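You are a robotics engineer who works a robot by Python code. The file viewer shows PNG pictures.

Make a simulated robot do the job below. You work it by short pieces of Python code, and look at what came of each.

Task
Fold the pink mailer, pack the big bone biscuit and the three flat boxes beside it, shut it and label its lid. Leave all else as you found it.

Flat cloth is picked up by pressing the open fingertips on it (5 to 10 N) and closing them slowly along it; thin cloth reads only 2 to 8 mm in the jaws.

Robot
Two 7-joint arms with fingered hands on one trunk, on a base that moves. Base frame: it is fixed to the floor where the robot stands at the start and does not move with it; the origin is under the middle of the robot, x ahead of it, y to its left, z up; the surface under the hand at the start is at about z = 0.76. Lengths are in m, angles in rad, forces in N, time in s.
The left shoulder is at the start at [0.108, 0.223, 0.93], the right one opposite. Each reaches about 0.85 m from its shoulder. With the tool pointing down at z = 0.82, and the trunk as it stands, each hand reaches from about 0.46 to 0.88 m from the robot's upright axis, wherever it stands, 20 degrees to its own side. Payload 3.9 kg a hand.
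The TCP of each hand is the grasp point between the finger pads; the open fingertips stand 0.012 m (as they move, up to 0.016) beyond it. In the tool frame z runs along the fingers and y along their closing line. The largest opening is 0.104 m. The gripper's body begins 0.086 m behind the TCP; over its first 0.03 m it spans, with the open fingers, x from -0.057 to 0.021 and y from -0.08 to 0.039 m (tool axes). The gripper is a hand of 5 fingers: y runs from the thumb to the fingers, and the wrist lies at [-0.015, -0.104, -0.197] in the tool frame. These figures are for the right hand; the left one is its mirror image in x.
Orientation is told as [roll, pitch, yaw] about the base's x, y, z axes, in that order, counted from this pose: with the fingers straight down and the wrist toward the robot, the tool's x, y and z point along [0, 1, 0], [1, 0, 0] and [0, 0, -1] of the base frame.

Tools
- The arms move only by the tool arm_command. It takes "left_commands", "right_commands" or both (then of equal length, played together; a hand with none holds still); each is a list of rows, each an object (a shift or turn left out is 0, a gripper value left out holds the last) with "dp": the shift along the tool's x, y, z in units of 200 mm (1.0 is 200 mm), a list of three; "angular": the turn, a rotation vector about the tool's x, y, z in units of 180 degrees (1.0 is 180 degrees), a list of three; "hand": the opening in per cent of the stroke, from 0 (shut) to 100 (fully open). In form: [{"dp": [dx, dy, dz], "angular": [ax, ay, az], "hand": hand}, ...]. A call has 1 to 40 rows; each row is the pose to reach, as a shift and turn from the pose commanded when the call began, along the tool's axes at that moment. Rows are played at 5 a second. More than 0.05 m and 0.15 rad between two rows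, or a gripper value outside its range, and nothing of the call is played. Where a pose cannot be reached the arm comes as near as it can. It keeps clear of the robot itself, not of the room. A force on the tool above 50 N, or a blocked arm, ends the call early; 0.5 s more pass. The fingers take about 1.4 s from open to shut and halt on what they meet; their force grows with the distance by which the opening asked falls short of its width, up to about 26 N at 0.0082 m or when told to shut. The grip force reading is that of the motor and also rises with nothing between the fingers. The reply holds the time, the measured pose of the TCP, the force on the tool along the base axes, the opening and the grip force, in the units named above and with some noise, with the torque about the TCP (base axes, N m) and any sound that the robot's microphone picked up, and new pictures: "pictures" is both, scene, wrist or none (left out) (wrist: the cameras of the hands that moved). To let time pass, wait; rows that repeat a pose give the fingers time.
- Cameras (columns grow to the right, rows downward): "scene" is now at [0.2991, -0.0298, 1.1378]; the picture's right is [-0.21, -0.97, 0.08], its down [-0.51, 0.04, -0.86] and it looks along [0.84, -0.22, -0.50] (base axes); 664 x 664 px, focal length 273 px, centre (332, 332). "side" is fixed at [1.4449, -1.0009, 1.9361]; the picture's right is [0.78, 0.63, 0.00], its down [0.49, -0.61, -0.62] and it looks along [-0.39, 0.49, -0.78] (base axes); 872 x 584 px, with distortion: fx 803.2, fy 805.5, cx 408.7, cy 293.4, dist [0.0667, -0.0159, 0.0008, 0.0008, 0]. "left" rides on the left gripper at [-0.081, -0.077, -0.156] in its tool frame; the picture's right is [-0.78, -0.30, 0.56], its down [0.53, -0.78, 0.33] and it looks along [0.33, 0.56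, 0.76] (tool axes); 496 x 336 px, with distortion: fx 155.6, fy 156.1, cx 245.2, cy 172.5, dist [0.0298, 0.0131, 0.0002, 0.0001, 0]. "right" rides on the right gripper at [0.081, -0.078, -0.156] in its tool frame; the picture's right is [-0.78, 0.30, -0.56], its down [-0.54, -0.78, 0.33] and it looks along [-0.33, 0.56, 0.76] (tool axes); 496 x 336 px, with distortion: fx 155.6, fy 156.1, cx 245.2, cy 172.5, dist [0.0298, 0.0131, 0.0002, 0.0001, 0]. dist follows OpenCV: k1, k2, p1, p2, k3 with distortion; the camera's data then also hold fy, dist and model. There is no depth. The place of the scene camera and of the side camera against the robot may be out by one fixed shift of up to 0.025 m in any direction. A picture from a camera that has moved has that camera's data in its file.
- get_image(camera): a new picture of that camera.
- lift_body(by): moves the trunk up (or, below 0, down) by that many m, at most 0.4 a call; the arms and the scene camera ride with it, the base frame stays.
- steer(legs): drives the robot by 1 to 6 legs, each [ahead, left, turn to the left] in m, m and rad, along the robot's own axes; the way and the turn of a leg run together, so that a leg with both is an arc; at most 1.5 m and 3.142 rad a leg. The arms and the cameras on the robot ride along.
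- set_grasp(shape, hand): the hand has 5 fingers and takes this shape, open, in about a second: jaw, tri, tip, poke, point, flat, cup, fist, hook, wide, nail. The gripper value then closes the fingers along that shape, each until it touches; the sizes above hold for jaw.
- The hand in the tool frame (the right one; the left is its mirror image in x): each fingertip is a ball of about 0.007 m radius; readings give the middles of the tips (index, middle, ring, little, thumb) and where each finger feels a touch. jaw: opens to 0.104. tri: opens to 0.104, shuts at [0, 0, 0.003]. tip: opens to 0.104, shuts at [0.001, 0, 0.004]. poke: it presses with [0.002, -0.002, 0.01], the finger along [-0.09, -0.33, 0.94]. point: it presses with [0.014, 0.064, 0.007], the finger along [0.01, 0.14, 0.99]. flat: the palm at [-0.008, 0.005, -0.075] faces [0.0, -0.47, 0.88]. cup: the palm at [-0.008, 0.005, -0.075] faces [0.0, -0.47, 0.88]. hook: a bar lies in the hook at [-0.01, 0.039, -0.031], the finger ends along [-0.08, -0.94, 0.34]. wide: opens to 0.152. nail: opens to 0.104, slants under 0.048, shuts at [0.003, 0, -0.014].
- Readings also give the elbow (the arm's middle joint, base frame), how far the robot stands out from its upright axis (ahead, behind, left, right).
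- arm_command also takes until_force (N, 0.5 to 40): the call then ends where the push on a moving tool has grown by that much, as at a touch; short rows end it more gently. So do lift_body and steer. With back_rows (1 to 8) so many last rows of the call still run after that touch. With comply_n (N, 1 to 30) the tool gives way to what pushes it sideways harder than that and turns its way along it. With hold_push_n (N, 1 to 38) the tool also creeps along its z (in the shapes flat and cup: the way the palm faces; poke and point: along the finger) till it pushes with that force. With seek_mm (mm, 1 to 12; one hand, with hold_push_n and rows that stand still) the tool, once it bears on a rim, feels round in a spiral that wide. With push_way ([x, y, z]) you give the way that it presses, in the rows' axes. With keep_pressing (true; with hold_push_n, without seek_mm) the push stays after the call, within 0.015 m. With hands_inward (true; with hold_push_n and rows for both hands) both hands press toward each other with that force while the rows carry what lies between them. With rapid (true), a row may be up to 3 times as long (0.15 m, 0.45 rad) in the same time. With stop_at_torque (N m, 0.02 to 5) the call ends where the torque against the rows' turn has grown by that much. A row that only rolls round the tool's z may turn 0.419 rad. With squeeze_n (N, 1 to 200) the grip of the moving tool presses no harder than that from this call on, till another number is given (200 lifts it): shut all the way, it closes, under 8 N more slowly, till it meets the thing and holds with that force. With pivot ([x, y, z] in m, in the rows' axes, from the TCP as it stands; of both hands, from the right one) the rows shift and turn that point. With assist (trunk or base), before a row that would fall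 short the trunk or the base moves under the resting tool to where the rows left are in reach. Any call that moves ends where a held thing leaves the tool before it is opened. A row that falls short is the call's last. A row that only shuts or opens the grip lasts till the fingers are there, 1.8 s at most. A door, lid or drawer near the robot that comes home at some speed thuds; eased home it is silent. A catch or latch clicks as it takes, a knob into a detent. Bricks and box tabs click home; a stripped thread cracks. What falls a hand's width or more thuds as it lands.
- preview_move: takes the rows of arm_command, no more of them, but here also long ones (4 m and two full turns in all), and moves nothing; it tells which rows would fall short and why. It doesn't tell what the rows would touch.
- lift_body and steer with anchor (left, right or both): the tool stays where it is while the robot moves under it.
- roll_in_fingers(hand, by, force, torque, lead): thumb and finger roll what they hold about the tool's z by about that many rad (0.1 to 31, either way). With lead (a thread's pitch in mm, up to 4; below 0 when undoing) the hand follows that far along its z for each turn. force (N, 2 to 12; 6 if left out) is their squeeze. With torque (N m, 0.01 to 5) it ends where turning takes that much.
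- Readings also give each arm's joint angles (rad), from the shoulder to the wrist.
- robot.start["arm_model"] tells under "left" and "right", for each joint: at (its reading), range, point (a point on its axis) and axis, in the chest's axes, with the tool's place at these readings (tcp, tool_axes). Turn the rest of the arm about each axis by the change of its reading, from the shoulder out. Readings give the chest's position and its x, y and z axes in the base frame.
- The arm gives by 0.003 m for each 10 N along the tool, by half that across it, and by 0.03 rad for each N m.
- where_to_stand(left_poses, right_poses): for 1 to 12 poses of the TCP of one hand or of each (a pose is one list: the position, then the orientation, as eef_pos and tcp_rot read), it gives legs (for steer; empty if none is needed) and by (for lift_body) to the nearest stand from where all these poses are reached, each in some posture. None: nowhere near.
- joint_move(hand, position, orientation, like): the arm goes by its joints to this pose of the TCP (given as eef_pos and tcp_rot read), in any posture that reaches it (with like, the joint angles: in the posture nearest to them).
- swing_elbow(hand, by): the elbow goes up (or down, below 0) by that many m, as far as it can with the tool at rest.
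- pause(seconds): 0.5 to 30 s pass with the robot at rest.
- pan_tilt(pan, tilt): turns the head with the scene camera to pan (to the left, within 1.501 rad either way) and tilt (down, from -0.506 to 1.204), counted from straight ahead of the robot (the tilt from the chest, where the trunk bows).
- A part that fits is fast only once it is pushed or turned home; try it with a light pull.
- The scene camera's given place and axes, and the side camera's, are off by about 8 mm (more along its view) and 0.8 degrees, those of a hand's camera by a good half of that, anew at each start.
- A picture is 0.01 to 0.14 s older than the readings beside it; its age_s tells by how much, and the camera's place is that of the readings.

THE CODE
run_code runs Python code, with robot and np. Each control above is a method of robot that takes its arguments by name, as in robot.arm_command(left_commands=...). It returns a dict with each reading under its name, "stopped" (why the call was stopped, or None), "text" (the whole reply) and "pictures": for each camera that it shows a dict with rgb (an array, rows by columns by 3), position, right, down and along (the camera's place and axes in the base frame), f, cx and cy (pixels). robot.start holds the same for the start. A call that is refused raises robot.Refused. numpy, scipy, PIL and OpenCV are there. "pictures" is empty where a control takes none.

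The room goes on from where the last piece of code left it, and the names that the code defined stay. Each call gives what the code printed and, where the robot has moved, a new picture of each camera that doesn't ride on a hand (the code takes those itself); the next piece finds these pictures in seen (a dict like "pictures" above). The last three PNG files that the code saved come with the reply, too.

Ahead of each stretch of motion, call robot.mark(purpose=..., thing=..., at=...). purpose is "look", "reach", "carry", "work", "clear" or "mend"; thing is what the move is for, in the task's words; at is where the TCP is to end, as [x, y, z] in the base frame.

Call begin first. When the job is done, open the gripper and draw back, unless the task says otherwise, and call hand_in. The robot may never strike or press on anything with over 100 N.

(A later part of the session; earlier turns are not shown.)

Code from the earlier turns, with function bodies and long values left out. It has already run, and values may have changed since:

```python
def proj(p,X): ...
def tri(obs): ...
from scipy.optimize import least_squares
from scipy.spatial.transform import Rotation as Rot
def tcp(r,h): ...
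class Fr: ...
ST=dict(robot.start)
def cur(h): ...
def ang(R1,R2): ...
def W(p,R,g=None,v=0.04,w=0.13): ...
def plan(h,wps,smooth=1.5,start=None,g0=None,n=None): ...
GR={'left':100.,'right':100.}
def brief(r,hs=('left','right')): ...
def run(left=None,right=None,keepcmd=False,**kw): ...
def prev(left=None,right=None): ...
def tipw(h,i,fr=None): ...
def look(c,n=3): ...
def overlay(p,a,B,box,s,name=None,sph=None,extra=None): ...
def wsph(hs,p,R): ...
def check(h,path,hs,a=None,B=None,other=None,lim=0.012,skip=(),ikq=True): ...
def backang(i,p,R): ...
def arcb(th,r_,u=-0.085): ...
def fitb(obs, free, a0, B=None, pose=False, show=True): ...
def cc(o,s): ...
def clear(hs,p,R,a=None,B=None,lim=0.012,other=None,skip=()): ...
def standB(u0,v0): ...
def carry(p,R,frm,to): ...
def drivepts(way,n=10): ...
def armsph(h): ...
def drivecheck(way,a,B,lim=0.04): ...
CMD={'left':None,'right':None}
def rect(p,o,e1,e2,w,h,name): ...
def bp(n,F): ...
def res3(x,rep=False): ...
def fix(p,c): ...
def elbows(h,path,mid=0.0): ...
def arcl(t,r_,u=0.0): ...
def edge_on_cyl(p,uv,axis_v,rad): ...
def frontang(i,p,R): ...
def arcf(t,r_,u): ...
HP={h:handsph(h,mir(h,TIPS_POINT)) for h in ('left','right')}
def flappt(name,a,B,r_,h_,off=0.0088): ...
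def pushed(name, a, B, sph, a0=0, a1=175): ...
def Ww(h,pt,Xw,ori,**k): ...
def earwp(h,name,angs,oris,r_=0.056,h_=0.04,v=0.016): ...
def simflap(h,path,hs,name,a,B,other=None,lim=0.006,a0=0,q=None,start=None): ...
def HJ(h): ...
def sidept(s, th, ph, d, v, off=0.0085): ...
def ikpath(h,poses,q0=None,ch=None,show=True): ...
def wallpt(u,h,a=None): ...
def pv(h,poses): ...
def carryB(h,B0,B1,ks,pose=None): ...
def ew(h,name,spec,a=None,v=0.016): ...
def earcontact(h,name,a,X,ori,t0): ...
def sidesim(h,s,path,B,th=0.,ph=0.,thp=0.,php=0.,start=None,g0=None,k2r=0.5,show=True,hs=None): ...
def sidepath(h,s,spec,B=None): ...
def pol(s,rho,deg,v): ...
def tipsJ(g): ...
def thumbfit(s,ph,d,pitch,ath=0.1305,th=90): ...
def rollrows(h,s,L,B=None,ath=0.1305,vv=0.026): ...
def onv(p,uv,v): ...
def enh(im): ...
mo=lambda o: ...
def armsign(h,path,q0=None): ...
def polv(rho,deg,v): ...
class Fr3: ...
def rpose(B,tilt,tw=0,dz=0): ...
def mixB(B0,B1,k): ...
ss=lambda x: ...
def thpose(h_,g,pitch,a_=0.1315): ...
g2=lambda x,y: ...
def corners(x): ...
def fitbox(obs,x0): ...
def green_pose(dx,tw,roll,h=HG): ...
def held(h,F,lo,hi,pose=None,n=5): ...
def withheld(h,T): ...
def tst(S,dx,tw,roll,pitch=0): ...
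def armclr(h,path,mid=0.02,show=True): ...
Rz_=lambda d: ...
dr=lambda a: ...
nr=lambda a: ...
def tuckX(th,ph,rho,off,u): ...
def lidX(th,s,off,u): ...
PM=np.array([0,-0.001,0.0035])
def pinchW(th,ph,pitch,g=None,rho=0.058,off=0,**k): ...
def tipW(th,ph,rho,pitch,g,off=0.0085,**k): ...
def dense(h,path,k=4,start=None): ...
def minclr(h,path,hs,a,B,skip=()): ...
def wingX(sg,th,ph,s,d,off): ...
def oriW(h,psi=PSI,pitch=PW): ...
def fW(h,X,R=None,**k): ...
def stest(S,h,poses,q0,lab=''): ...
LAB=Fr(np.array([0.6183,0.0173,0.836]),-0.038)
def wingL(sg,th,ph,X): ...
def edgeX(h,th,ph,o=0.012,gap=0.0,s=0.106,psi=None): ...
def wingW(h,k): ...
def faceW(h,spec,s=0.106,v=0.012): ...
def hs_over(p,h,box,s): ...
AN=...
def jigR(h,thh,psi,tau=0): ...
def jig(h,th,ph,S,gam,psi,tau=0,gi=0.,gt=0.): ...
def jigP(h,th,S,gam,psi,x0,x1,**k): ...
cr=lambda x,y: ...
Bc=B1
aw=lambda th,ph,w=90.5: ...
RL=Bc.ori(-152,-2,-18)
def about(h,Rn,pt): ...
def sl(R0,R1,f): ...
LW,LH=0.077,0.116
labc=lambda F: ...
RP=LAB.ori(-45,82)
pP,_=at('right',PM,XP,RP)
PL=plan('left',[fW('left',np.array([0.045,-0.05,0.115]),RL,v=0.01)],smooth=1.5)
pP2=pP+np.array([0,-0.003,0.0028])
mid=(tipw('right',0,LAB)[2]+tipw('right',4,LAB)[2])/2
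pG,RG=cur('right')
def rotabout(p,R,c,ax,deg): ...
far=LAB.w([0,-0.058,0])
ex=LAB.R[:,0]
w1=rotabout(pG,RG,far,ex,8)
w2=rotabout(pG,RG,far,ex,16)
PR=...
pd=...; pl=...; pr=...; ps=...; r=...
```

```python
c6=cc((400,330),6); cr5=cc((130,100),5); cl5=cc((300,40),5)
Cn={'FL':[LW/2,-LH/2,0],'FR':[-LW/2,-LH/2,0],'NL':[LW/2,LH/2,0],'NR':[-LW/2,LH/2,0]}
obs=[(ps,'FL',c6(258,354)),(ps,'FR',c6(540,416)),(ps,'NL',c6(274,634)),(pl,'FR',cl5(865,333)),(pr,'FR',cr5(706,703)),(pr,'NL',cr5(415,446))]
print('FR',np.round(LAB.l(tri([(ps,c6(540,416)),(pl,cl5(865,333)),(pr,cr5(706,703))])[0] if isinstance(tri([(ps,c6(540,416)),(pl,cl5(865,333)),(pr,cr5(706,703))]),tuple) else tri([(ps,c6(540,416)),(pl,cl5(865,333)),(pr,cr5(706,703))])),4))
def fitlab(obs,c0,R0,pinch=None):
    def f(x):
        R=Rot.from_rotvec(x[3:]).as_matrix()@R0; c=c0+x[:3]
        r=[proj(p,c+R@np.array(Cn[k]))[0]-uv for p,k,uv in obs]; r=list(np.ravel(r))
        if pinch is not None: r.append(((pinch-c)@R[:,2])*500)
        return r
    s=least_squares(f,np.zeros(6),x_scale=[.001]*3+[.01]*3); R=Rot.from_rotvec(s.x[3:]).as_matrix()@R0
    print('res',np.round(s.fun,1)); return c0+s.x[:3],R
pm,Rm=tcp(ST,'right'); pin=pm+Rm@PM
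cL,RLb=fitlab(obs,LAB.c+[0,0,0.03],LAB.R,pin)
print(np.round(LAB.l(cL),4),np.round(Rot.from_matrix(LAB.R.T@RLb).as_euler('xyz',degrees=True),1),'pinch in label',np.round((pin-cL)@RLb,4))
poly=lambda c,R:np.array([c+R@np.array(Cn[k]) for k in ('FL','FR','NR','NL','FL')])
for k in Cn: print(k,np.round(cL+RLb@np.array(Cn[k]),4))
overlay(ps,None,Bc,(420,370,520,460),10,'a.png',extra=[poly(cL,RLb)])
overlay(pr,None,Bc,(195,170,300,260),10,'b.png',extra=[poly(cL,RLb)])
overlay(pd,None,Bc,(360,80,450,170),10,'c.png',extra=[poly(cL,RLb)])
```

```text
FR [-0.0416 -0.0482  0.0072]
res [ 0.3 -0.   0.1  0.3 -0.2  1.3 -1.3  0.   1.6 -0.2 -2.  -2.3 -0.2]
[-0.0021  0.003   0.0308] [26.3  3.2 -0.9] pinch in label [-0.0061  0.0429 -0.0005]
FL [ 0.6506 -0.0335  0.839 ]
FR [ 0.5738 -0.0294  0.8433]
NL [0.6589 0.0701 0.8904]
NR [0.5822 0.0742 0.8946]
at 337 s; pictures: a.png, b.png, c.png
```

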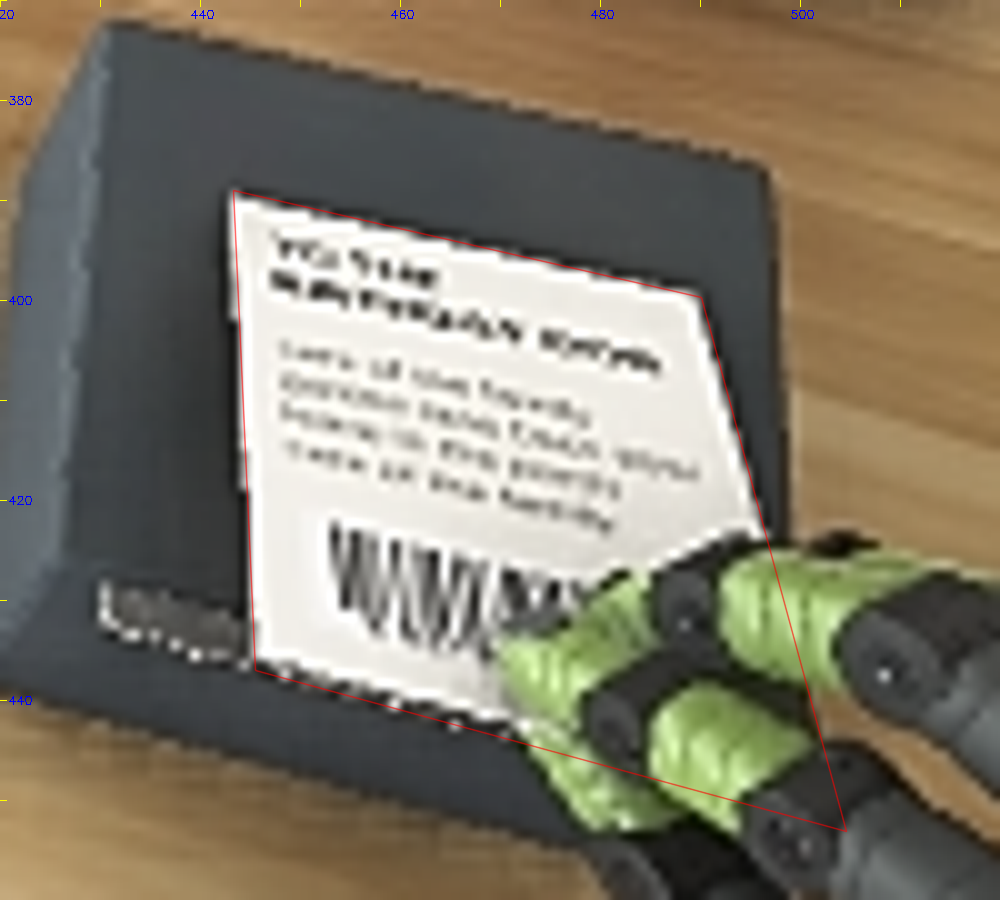

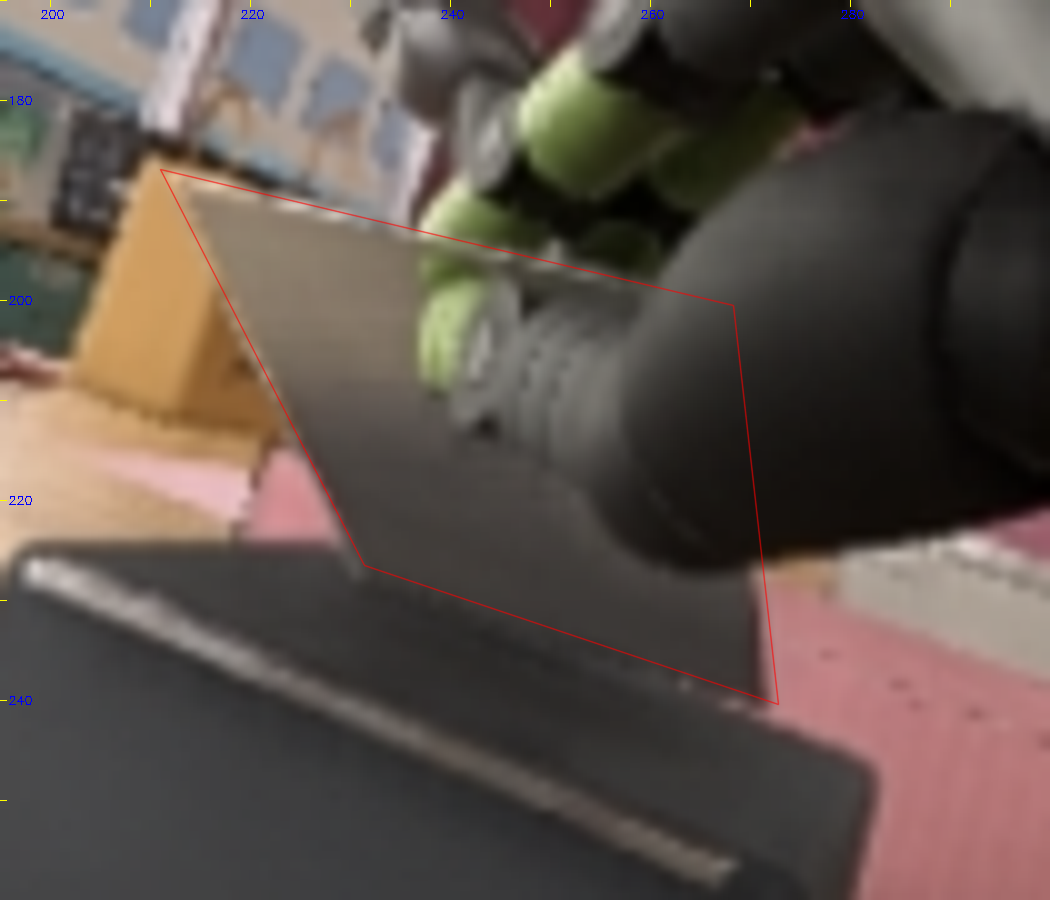

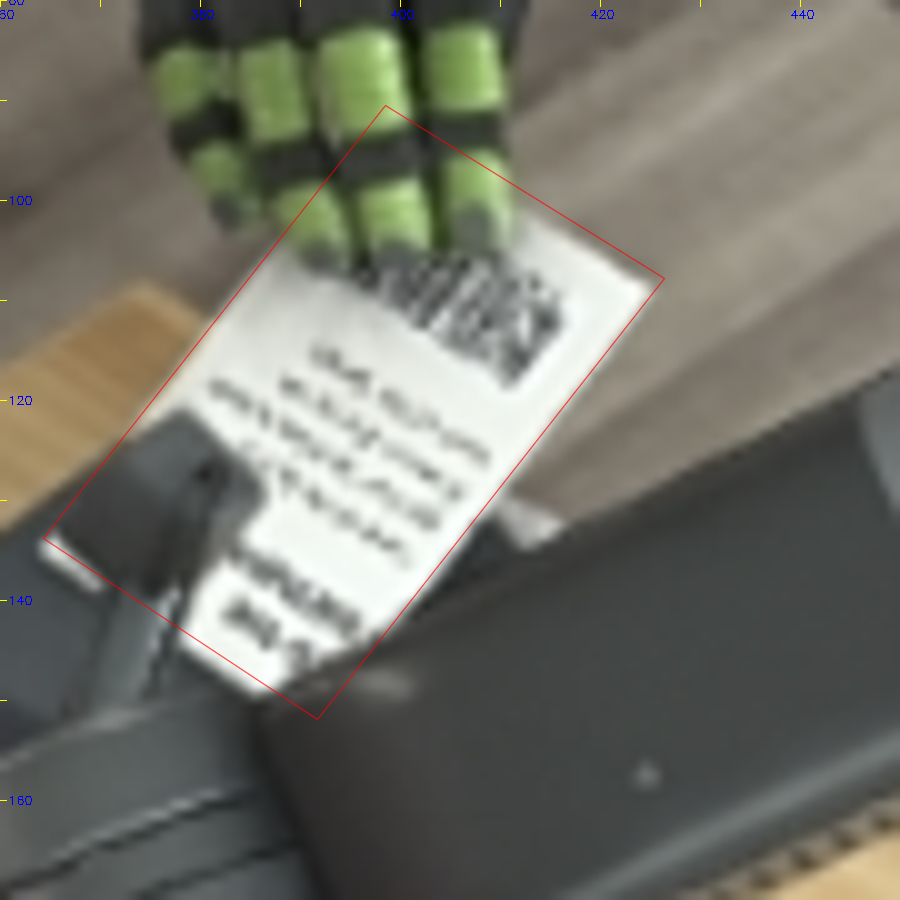

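```python
a_cl={**AN,'lid':90.7}
im1=overlay(ps,a_cl,Bc,(390,265,550,380),7,'a.png'); im2=overlay(pd,a_cl,Bc,(220,135,395,290),6,'b.png')
TLc=(cL-pm)@Rm; TLR=Rm.T@RLb    # label in tool
UC,VC,HL=-0.02,-0.0035,0.0775
def labpose(tilt,dz,du=0,dv=0,dyaw=0):
    R=Bc.R@Rot.from_euler('z',dyaw,degrees=True).as_matrix()@Rot.from_euler('x',tilt,degrees=True).as_matrix()
    c=Bc.w([UC+du,VC-LH/2+dv,HL+dz])+R@np.array([0,LH/2,0]); Rh=R@TLR.T
    return c-Rh@TLc,Rh
T=np.array([np.r_[TLc+TLR@np.array([a,b,0]),0.001] for a in np.linspace(-LW/2,LW/2,4) for b in np.linspace(-LH/2,LH/2,6)])
oth=wsph(HP['left'],*cur('left'))
for tilt in (15,20,25,30):
    p,R=labpose(tilt,0)
    print(tilt,np.round(p,3),clear(HJ('right')(0),p,R,a_cl,Bc,0.04,oth),clear(HJ('right')(20),p,R,a_cl,Bc,0.02,oth))
pH,RH=labpose(24,0.014)
p0,R0=cur('right')
wr=[W(p0+[0,-0.012,0.025],R0,v=0.015),W(pH+[0,0.04,0.02],RH,v=0.04),W(pH,RH,v=0.015)]
PR=plan('right',wr,smooth=2)
check('right',PR,withheld('right',T),a_cl,Bc,other=oth,lim=0.014,skip=('label',))
r=prev(None,PR)
```

```text
15 [ 0.576 -0.201  0.868] {'table': ('wrist', -9), 'legL': ('cam', 37), 'printer': ('cam', 26), 'front': ('th1', -1), 'lid': ('th1', 1), 'tuck': ('th1', 1), 'eFN': ('palm', 4), 'oN': ('palm', 0), 'sN': ('palm', 3), 'iN': ('palm', 6), 'wN': ('palm', 13)} {'table': ('wrist', -9), 'front': ('th1', -9), 'lid': ('th2', -9), 'tuck': ('th2', -8), 'eFN': ('palm', 4), 'oN': ('palm', 0), 'sN': ('palm', 3), 'iN': ('palm', 6), 'wN': ('palm', 13)}
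20 [ 0.576 -0.204  0.876] {'table': ('wrist', 9), 'printer': ('cam', 26), 'front': ('palm', 10), 'lid': ('th1', 12), 'tuck': ('th1', 12), 'eFN': ('palm', 12), 'oN': ('palm', 7), 'sN': ('palm', 10), 'iN': ('palm', 13), 'wN': ('palm', 22)} {'table': ('wrist', 9), 'front': ('th1', 3), 'lid': ('th2', 1), 'tuck': ('th2', 4), 'eFN': ('palm', 12), 'oN': ('palm', 7), 'sN': ('palm', 10), 'iN': ('palm', 13)}
25 [ 0.576 -0.207  0.885] {'table': ('wrist', 28), 'printer': ('cam', 35), 'front': ('palm', 19), 'lid': ('th2', 23), 'tuck': ('th1', 24), 'eFN': ('palm', 21), 'oN': ('palm', 17), 'sN': ('palm', 19), 'iN': ('palm', 22), 'wN': ('palm', 29)} {'front': ('th1', 16), 'lid': ('th2', 11), 'tuck': ('th2', 15), 'oN': ('palm', 17), 'sN': ('palm', 19)}
30 [ 0.576 -0.211  0.893] {'front': ('palm', 29), 'lid': ('th2', 33), 'tuck': ('th1', 36), 'eFN': ('palm', 31), 'oN': ('palm', 25), 'sN': ('palm', 28), 'iN': ('palm', 31), 'wN': ('palm', 38)} {}
    right 0 {'printer': ('item', 7)}
    right 12 {'lid': ('item', 12)}
    right 13 rows, end q [ 0.75  0.57 -1.04  1.3   0.35  0.69  0.79] elbow [0.32 0.22 0.92]
13 rows: every row is in reach
right fingertips at the last pose, as now bent (base frame): [[0.584, -0.206, 0.899], [0.572, -0.216, 0.897], [0.559, -0.225, 0.892], [0.539, -0.23, 0.893], [0.578, -0.205, 0.89]]
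at 337 s; pictures: scene, side, a.png, b.png
```

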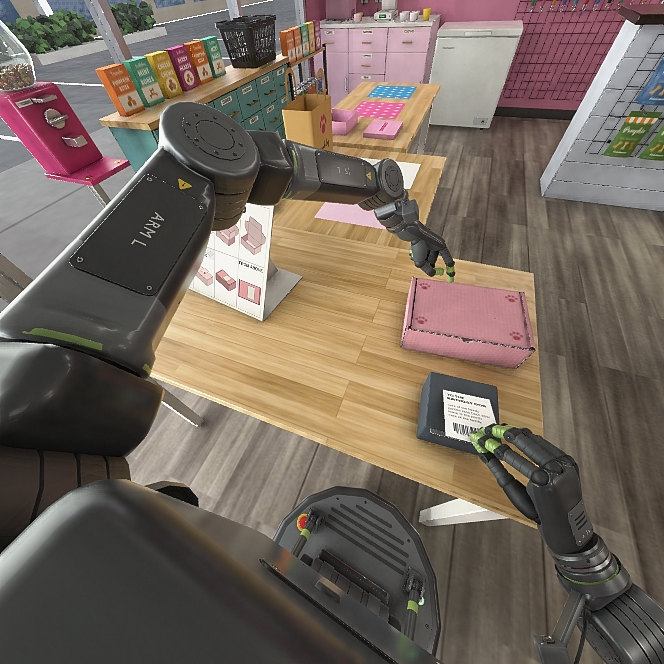

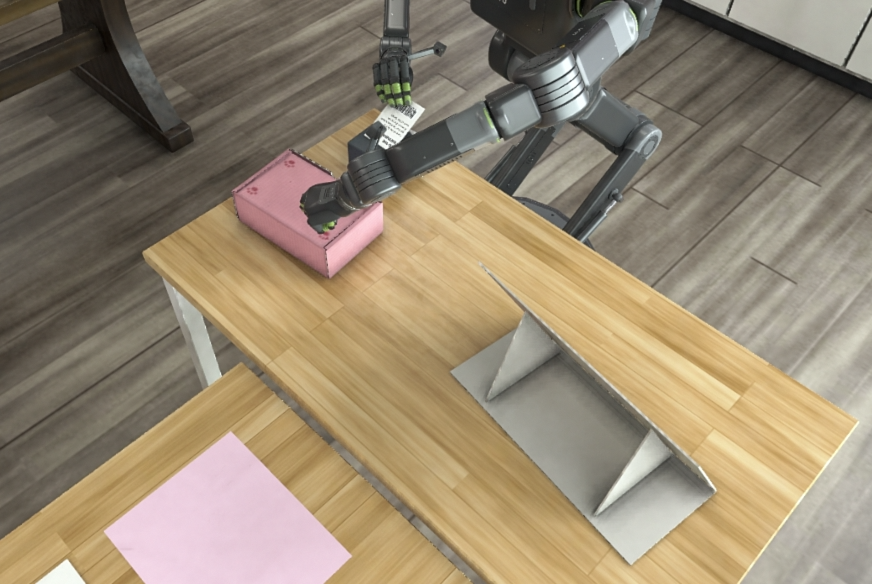

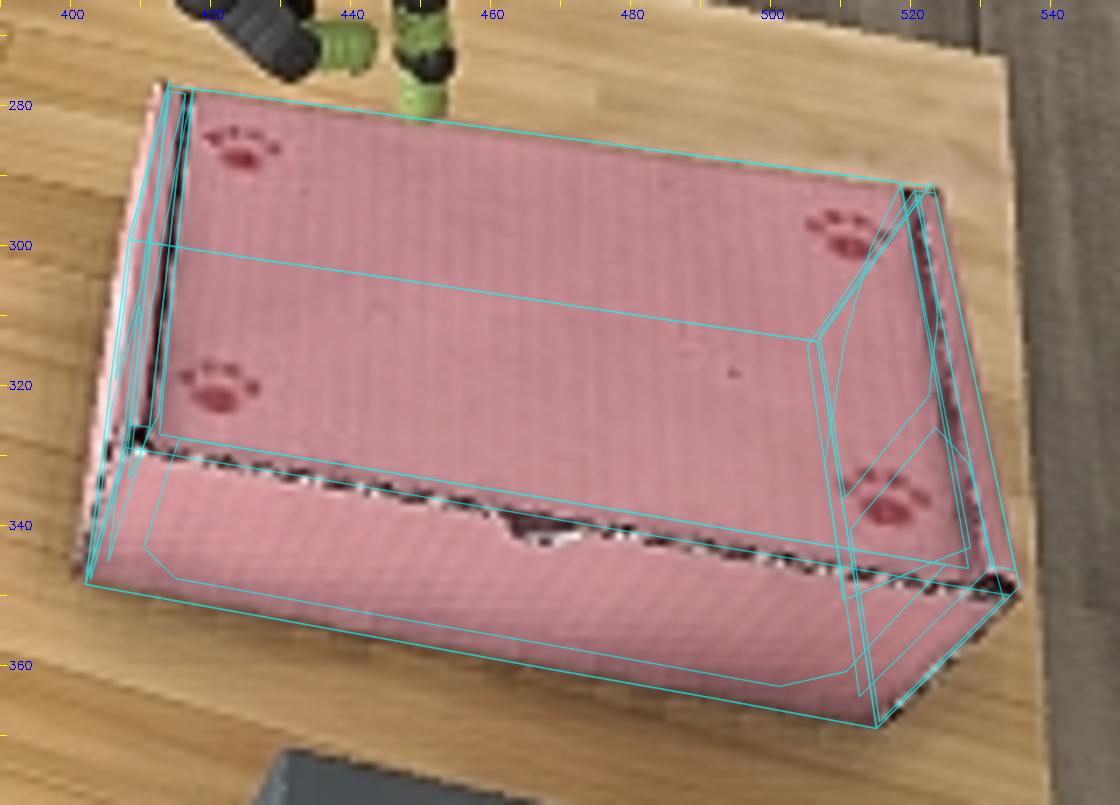

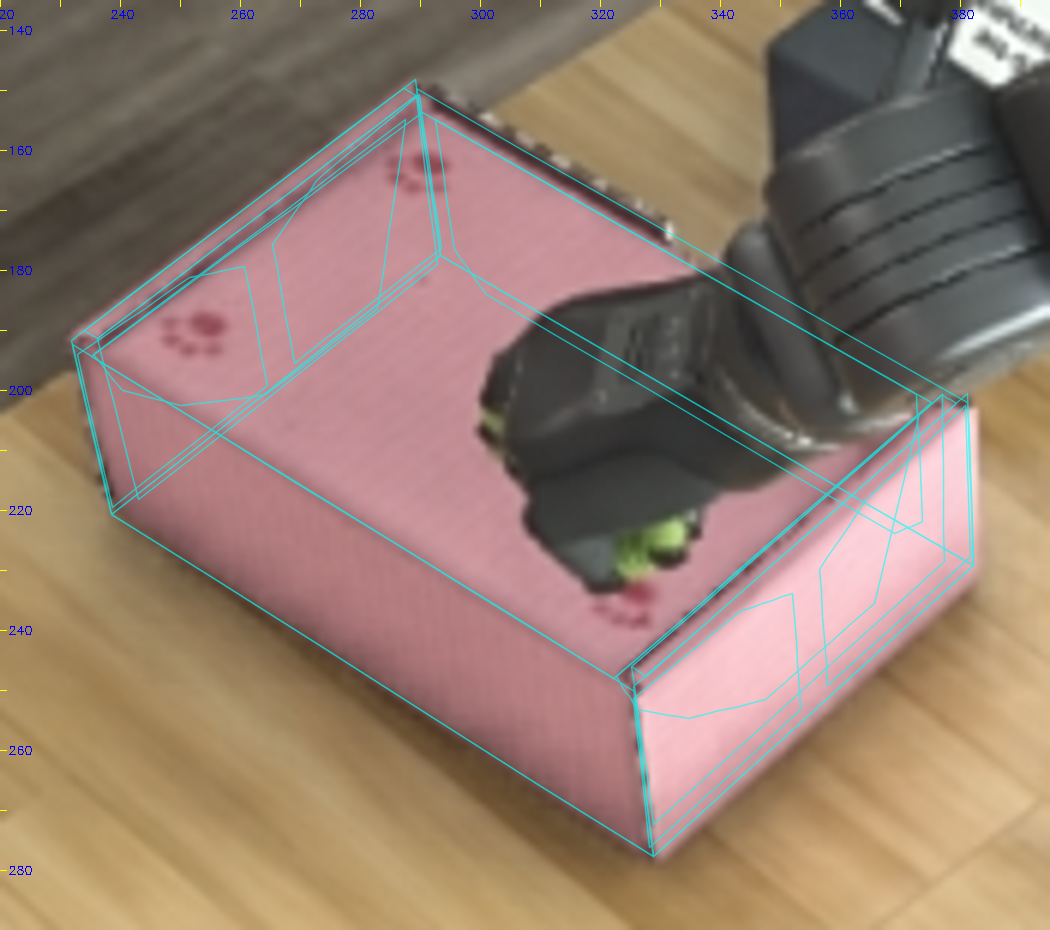

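```python
TILT=26
pH,RH=labpose(TILT,0.014)
wr=[W(p0+[0,-0.012,0.025],R0,v=0.015),W(pH+[0,0.04,0.02],RH,v=0.04),W(pH,RH,v=0.015)]
PR=plan('right',wr,smooth=2)
r=prev(None,PR)
if 'every row is in reach' in r['text']:
    robot.mark(purpose='carry',thing='label',at=labpose(TILT,0)[0].tolist())
    r=run(None,PR,keepcmd=True)
    ps=look('scene'); pd=look('side'); pr=look('right'); pl=look('left')
    pm,Rm=tcp(ST,'right'); cL=pm+Rm@TLc; RLb=Rm@TLR
    GOAL=Fr(Bc.w([UC,VC,HL]),Bc.yaw)
    print(np.round(pm-CMD['right'][0],4))
    overlay(ps,None,Bc,(420,270,540,360),9,'a.png',extra=[poly(cL,RLb),labc(GOAL)])
    overlay(pl,None,Bc,(210,70,370,220),7,'b.png',extra=[poly(cL,RLb),labc(GOAL)])
    overlay(pr,None,Bc,(195,160,305,260),9,'c.png',extra=[poly(cL,RLb)])
```

```text
13 rows: every row is in reach
right fingertips at the last pose, as now bent (base frame): [[0.584, -0.207, 0.903], [0.572, -0.218, 0.9], [0.559, -0.227, 0.895], [0.539, -0.231, 0.896], [0.578, -0.206, 0.893]]
t 339.8 stopped: None
  right [ 0.5777 -0.2058  0.8991] [ 0.649 -1.207 -1.376] F [0.2, -0.7, 0.2] M [0.0, -0.04, -0.02] gap 0.0 14.0 q [ 0.75  0.6  -1.04  1.35  0.34  0.63  0.81]
  | right_touch: [[0.0077, 0.0008, 0.0041], [-0.0107, -0.0023, 0.0018], [-0.0267, -0.0034, -0.0003], -, [0.0002, -0.0013, 0.0031]]
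  | right joints allow a turn about the tool's z of: [1.571, -4.363]
[ 0.002   0.0022 -0.0011]
at 340 s; pictures: scene, side, a.png, b.png, c.png
```

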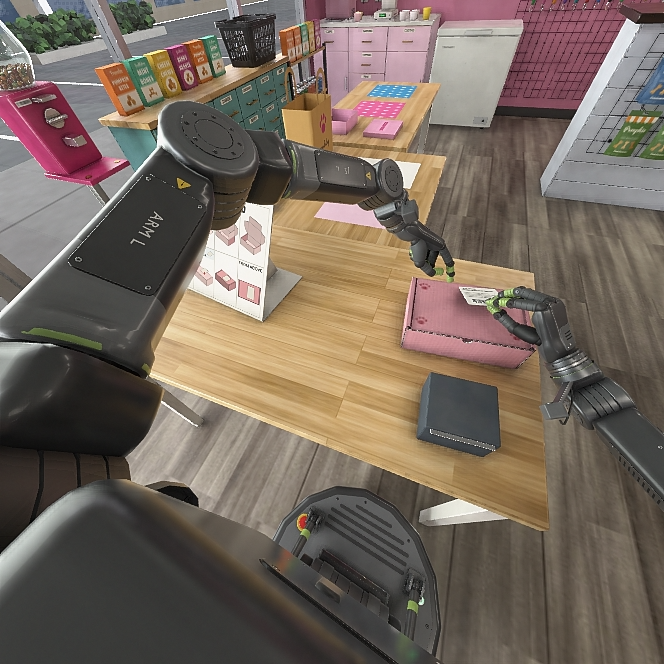

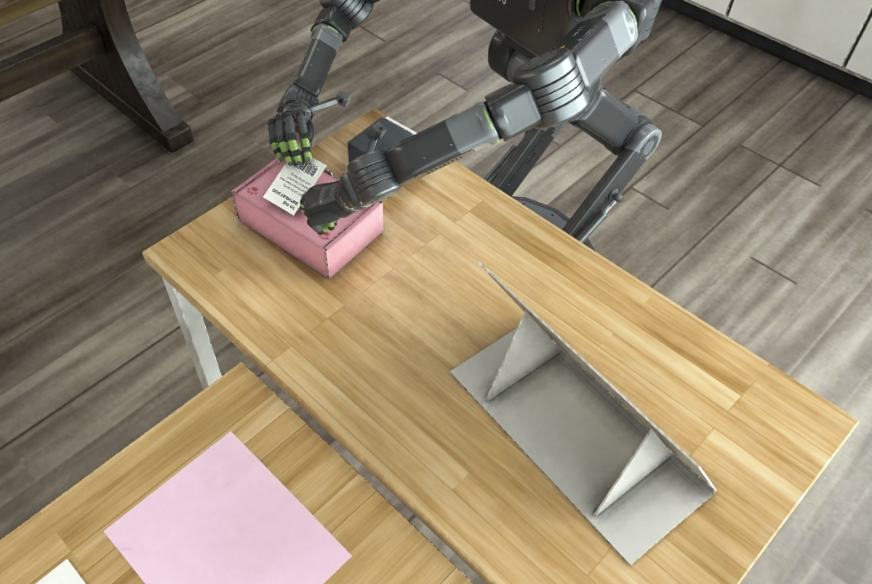

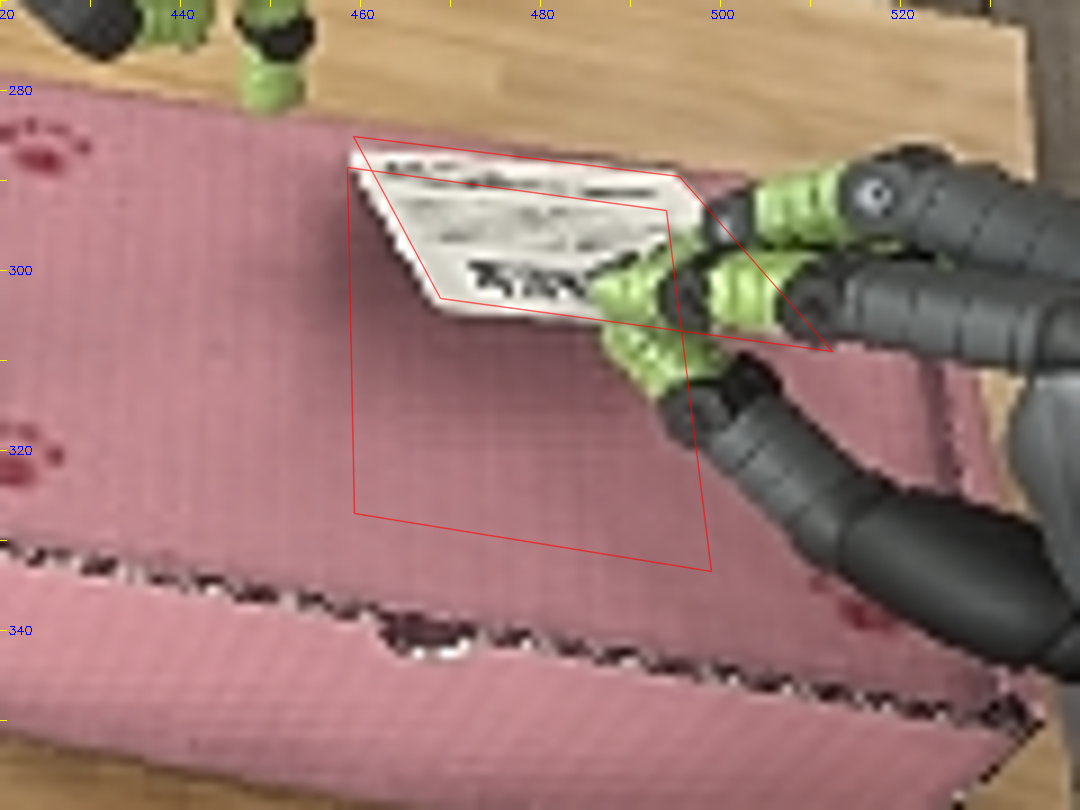

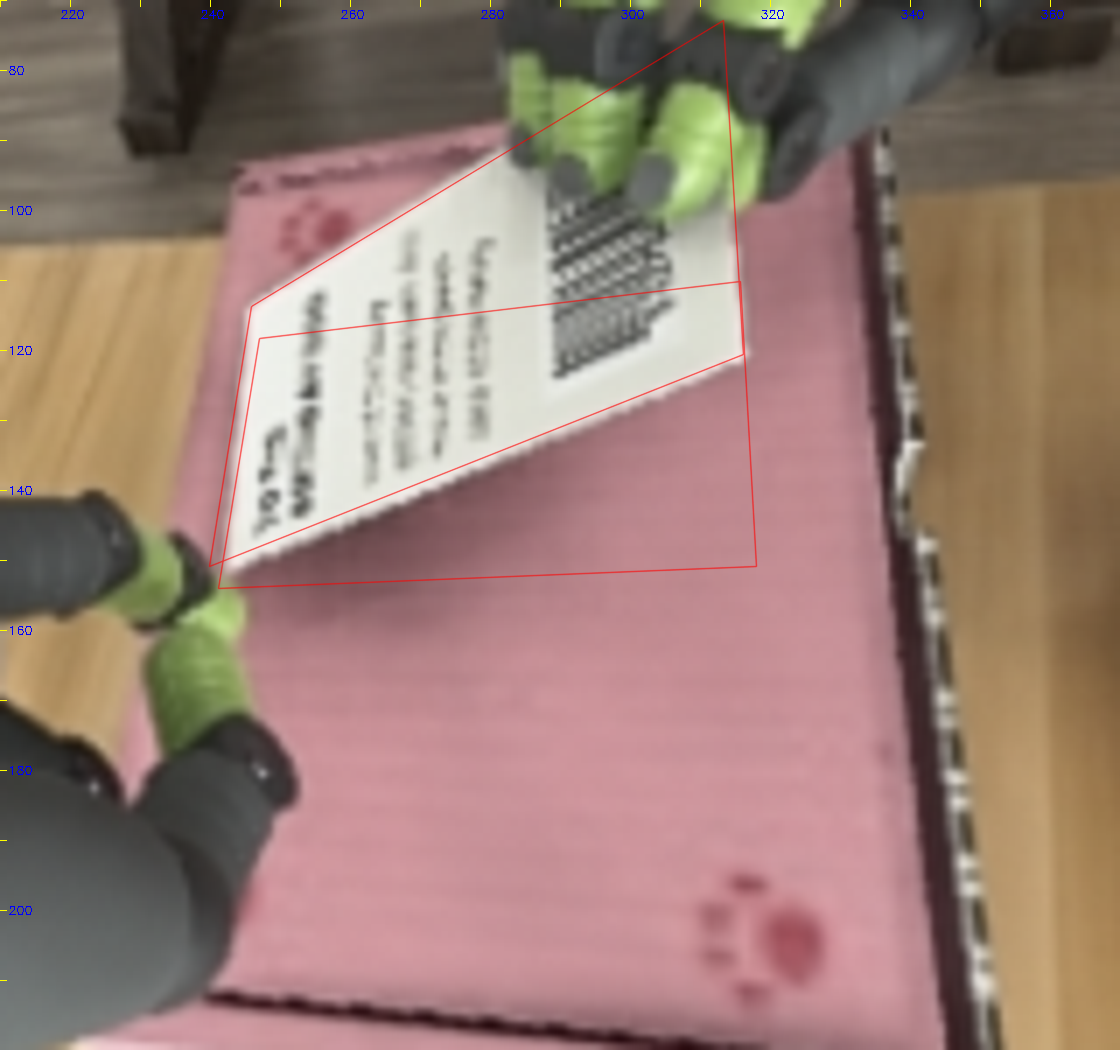

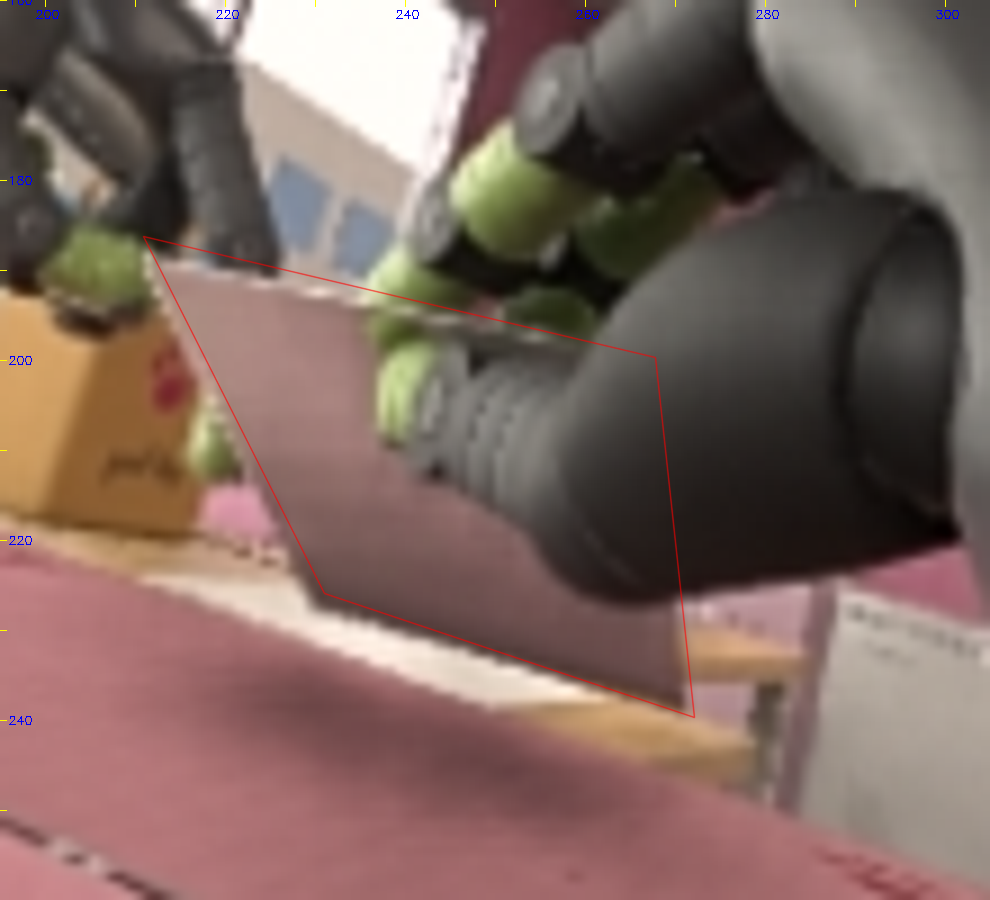

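```python
c9=cc((420,270),9); c7=cc((210,70),7); cr9=cc((195,160),9)
obs=[(ps,'FL',c9(350,152)),(ps,'NL',c9(440,312)),(pl,'FL',c7(222,577)),(pl,'FR',c7(246,304)),(pl,'NL',c7(745,360)),(pr,'NL',cr9(145,254)),(pr,'FL',cr9(318,608)),(pr,'FR',cr9(686,707))]
cL,RLb=fitlab(obs,cL,RLb,pm+Rm@PM)
print(np.round(Rot.from_matrix(Bc.R.T@RLb).as_euler('xyz',degrees=True),1))
for k in Cn: print(k,np.round(Bc.l(cL+RLb@np.array(Cn[k])),4))
overlay(pd,a_cl,Bc,(225,135,345,235),9,'a.png',extra=[poly(cL,RLb),labc(GOAL)])
overlay(pl,a_cl,Bc,(200,70,370,250),6,'b.png',extra=[poly(cL,RLb),labc(GOAL)])
```

```text
res [-0.3 -0.2  0.2 -0.1 -0.3 -0.2 -0.4  0.3  0.3 -0.1 -0.5 -0.1 -0.4  0.2
  0.9  0.4 -0.3]
[26.5  3.6  2.8]
FL [ 0.0212 -0.0576  0.0868]
FR [-0.0556 -0.0614  0.0916]
NL [0.0192 0.0463 0.1383]
NR [-0.0575  0.0425  0.1431]
at 340 s; pictures: a.png, b.png
```

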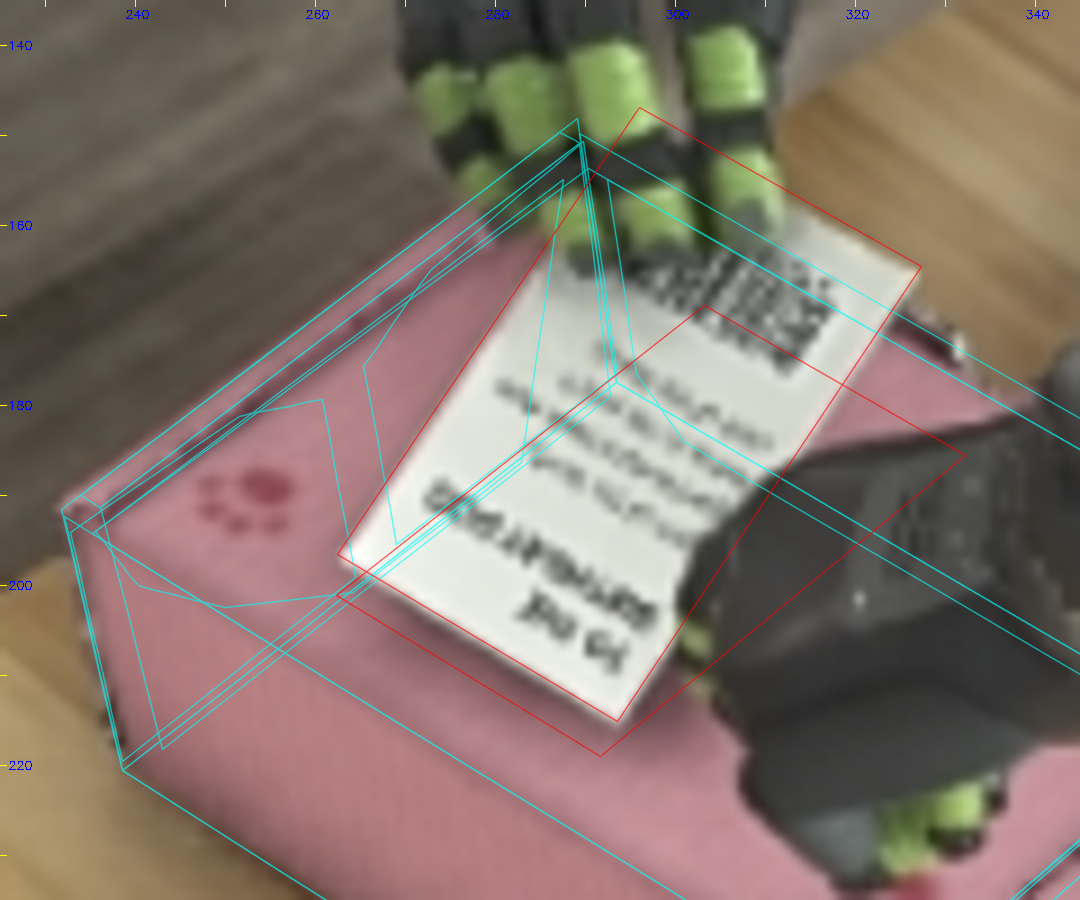

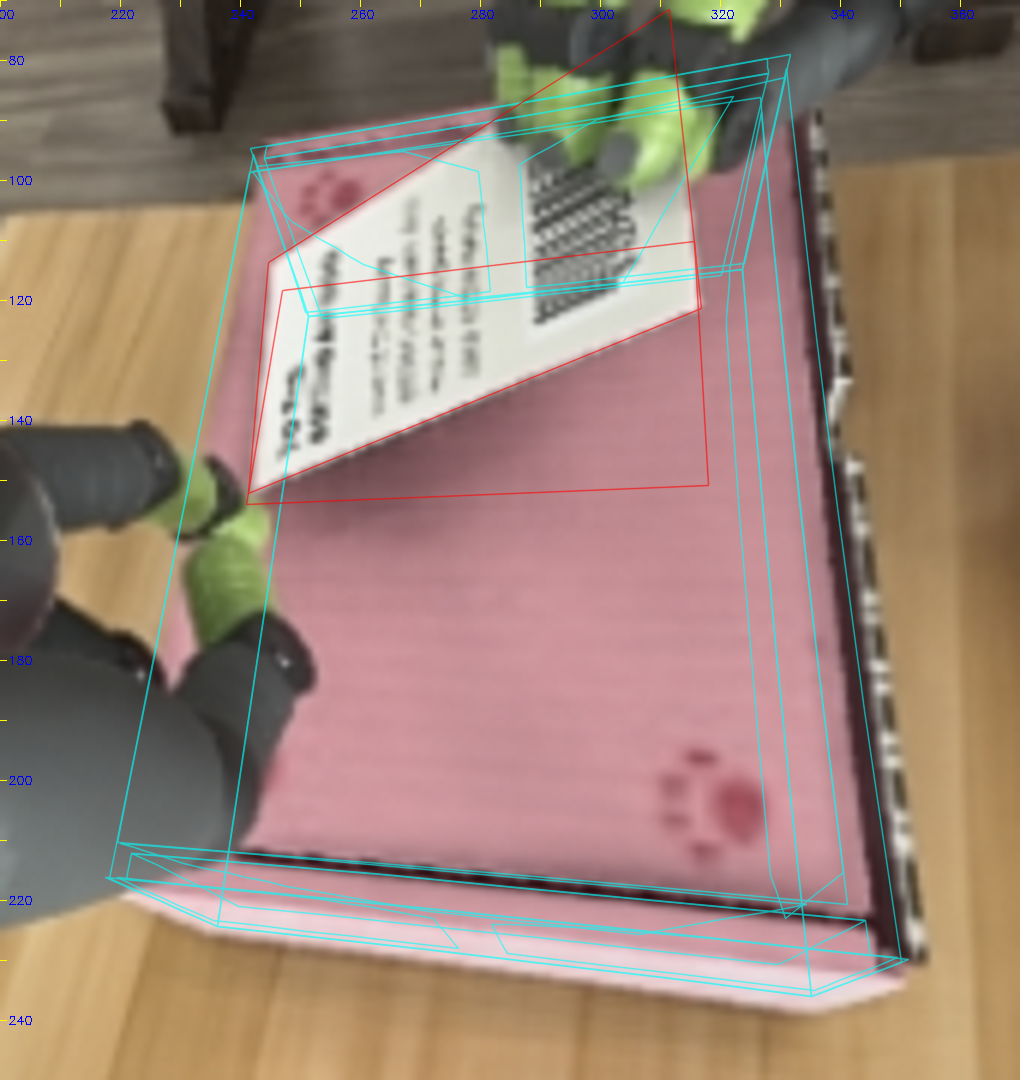

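```python
TLc=(cL-pm)@Rm; TLR=Rm.T@RLb; VC=-0.0015; GOAL=Fr(Bc.w([UC,VC,HL]),Bc.yaw)
offR=pm-CMD['right'][0]; dR=CMD['right'][1].T@Rm
pS,RS=labpose(TILT,0.0005); pS=pS-offR; RS=RS@dR.T
print(np.round(pS-CMD['right'][0],4),np.degrees(ang(RS,CMD['right'][1])))
mid=W(pS+[0,0,0.007],RS,v=0.005,w=0.04)
PR=plan('right',[mid,W(pS,RS,v=0.003)],smooth=1.0)
XPIN=np.array([UC,VC-LH/2+0.012,HL])
offL=tcp(ST,'left')[0]-CMD['left'][0]; print('offL',np.round(offL,4))
wl=[fW('left',XPIN+[0.012,-0.002,0.032],RL,v=0.015),fW('left',XPIN+[0,0.001,0.0165],RL,v=0.007)]
PL=plan('left',wl,smooth=1.5)
oth=wsph(HJ('right')(20),pS,RS)
check('left',PL,HP['left'],a_cl,Bc,other=oth,lim=0.02); print(clear(HJ('right')(20),pS,RS,a_cl,Bc,0.02))
r=prev(PL,PR)
if 'every row is in reach' in r['text']:
    robot.mark(purpose='carry',thing='label: set its far edge on the lid',at=pS.tolist())
    r=run(PL,PR,keepcmd=True)
    print(tipw('left',0))
    pl=look('left'); ps=look('scene')
    pm,Rm=tcp(ST,'right'); cL=pm+Rm@TLc; RLb=Rm@TLR
    for k in Cn: print(k,np.round(Bc.l(cL+RLb@np.array(Cn[k])),4))
    overlay(ps,None,Bc,(420,260,540,350),9,'a.png',extra=[poly(cL,RLb),labc(GOAL)])
    overlay(pl,None,Bc,(210,80,370,230),7,'b.png',extra=[poly(cL,RLb),labc(GOAL)])
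```

```text
[-0.0011  0.0007 -0.0123] 4.575663237831536
offL [ 0.0011  0.0018 -0.0026]
    left 5 {'lid': ('idx3', 15)}
    left 6 {'lid': ('idx3', 10)}
    left 7 {'lid': ('idx3', 8)}
    left 8 rows, end q [ 1.66  0.27 -2.04  0.86 -0.62  0.8   2.59] elbow [ 0.95 -0.07  1.13]
{'front': ('th1', 17), 'lid': ('th2', 14), 'tuck': ('th2', 17), 'oN': ('palm', 16), 'sN': ('palm', 19)}
8 rows: every row is in reach
left fingertips at the last pose, as now bent (base frame): [[0.587, -0.284, 0.852], [0.663, -0.288, 0.904], [0.673, -0.302, 0.904], [0.679, -0.313, 0.905], [0.614, -0.274, 0.881]]
right fingertips at the last pose, as now bent (base frame): [[0.584, -0.205, 0.892], [0.57, -0.217, 0.887], [0.556, -0.226, 0.881], [0.537, -0.229, 0.881], [0.577, -0.206, 0.881]]
t 341.8 stopped: None
  left [ 0.6488 -0.2685  0.8522] [-0.311  0.051 -2.658] F [1.3, -1.0, 3.7] M [-0.07, 0.28, 0.04] gap 0.096 0.1 q [ 1.72  0.22 -2.22  0.85 -0.41  0.78  2.5 ]
  right [ 0.5771 -0.2057  0.887 ] [ 0.844 -1.217 -1.607] F [-0.5, 1.7, -0.4] M [0.0, 0.01, -0.02] gap 0.0 14.0 q [ 0.68  0.55 -0.98  1.31  0.38  0.67  0.75]
  | left_touch: [[-0.0146, 0.0618, 0.0054], -, -, -, -]
  | right_touch: [[0.0057, -0.0007, 0.0041], [-0.0108, -0.0009, 0.0022], [-0.027, -0.0019, -0.001], -, [-0.0006, -0.0006, 0.0032]]
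  | left joints allow a turn about the tool's z of: [0.349, -0.349]
  | right joints allow a turn about the tool's z of: [1.222, -4.363]
[-0.0173 -0.0462  0.0907]
FL [ 0.0194 -0.06    0.0784]
FR [-0.0576 -0.0601  0.0779]
NL [0.0189 0.0442 0.1294]
NR [-0.0581  0.0441  0.1289]
at 342 s; pictures: scene, side, a.png, b.png
```

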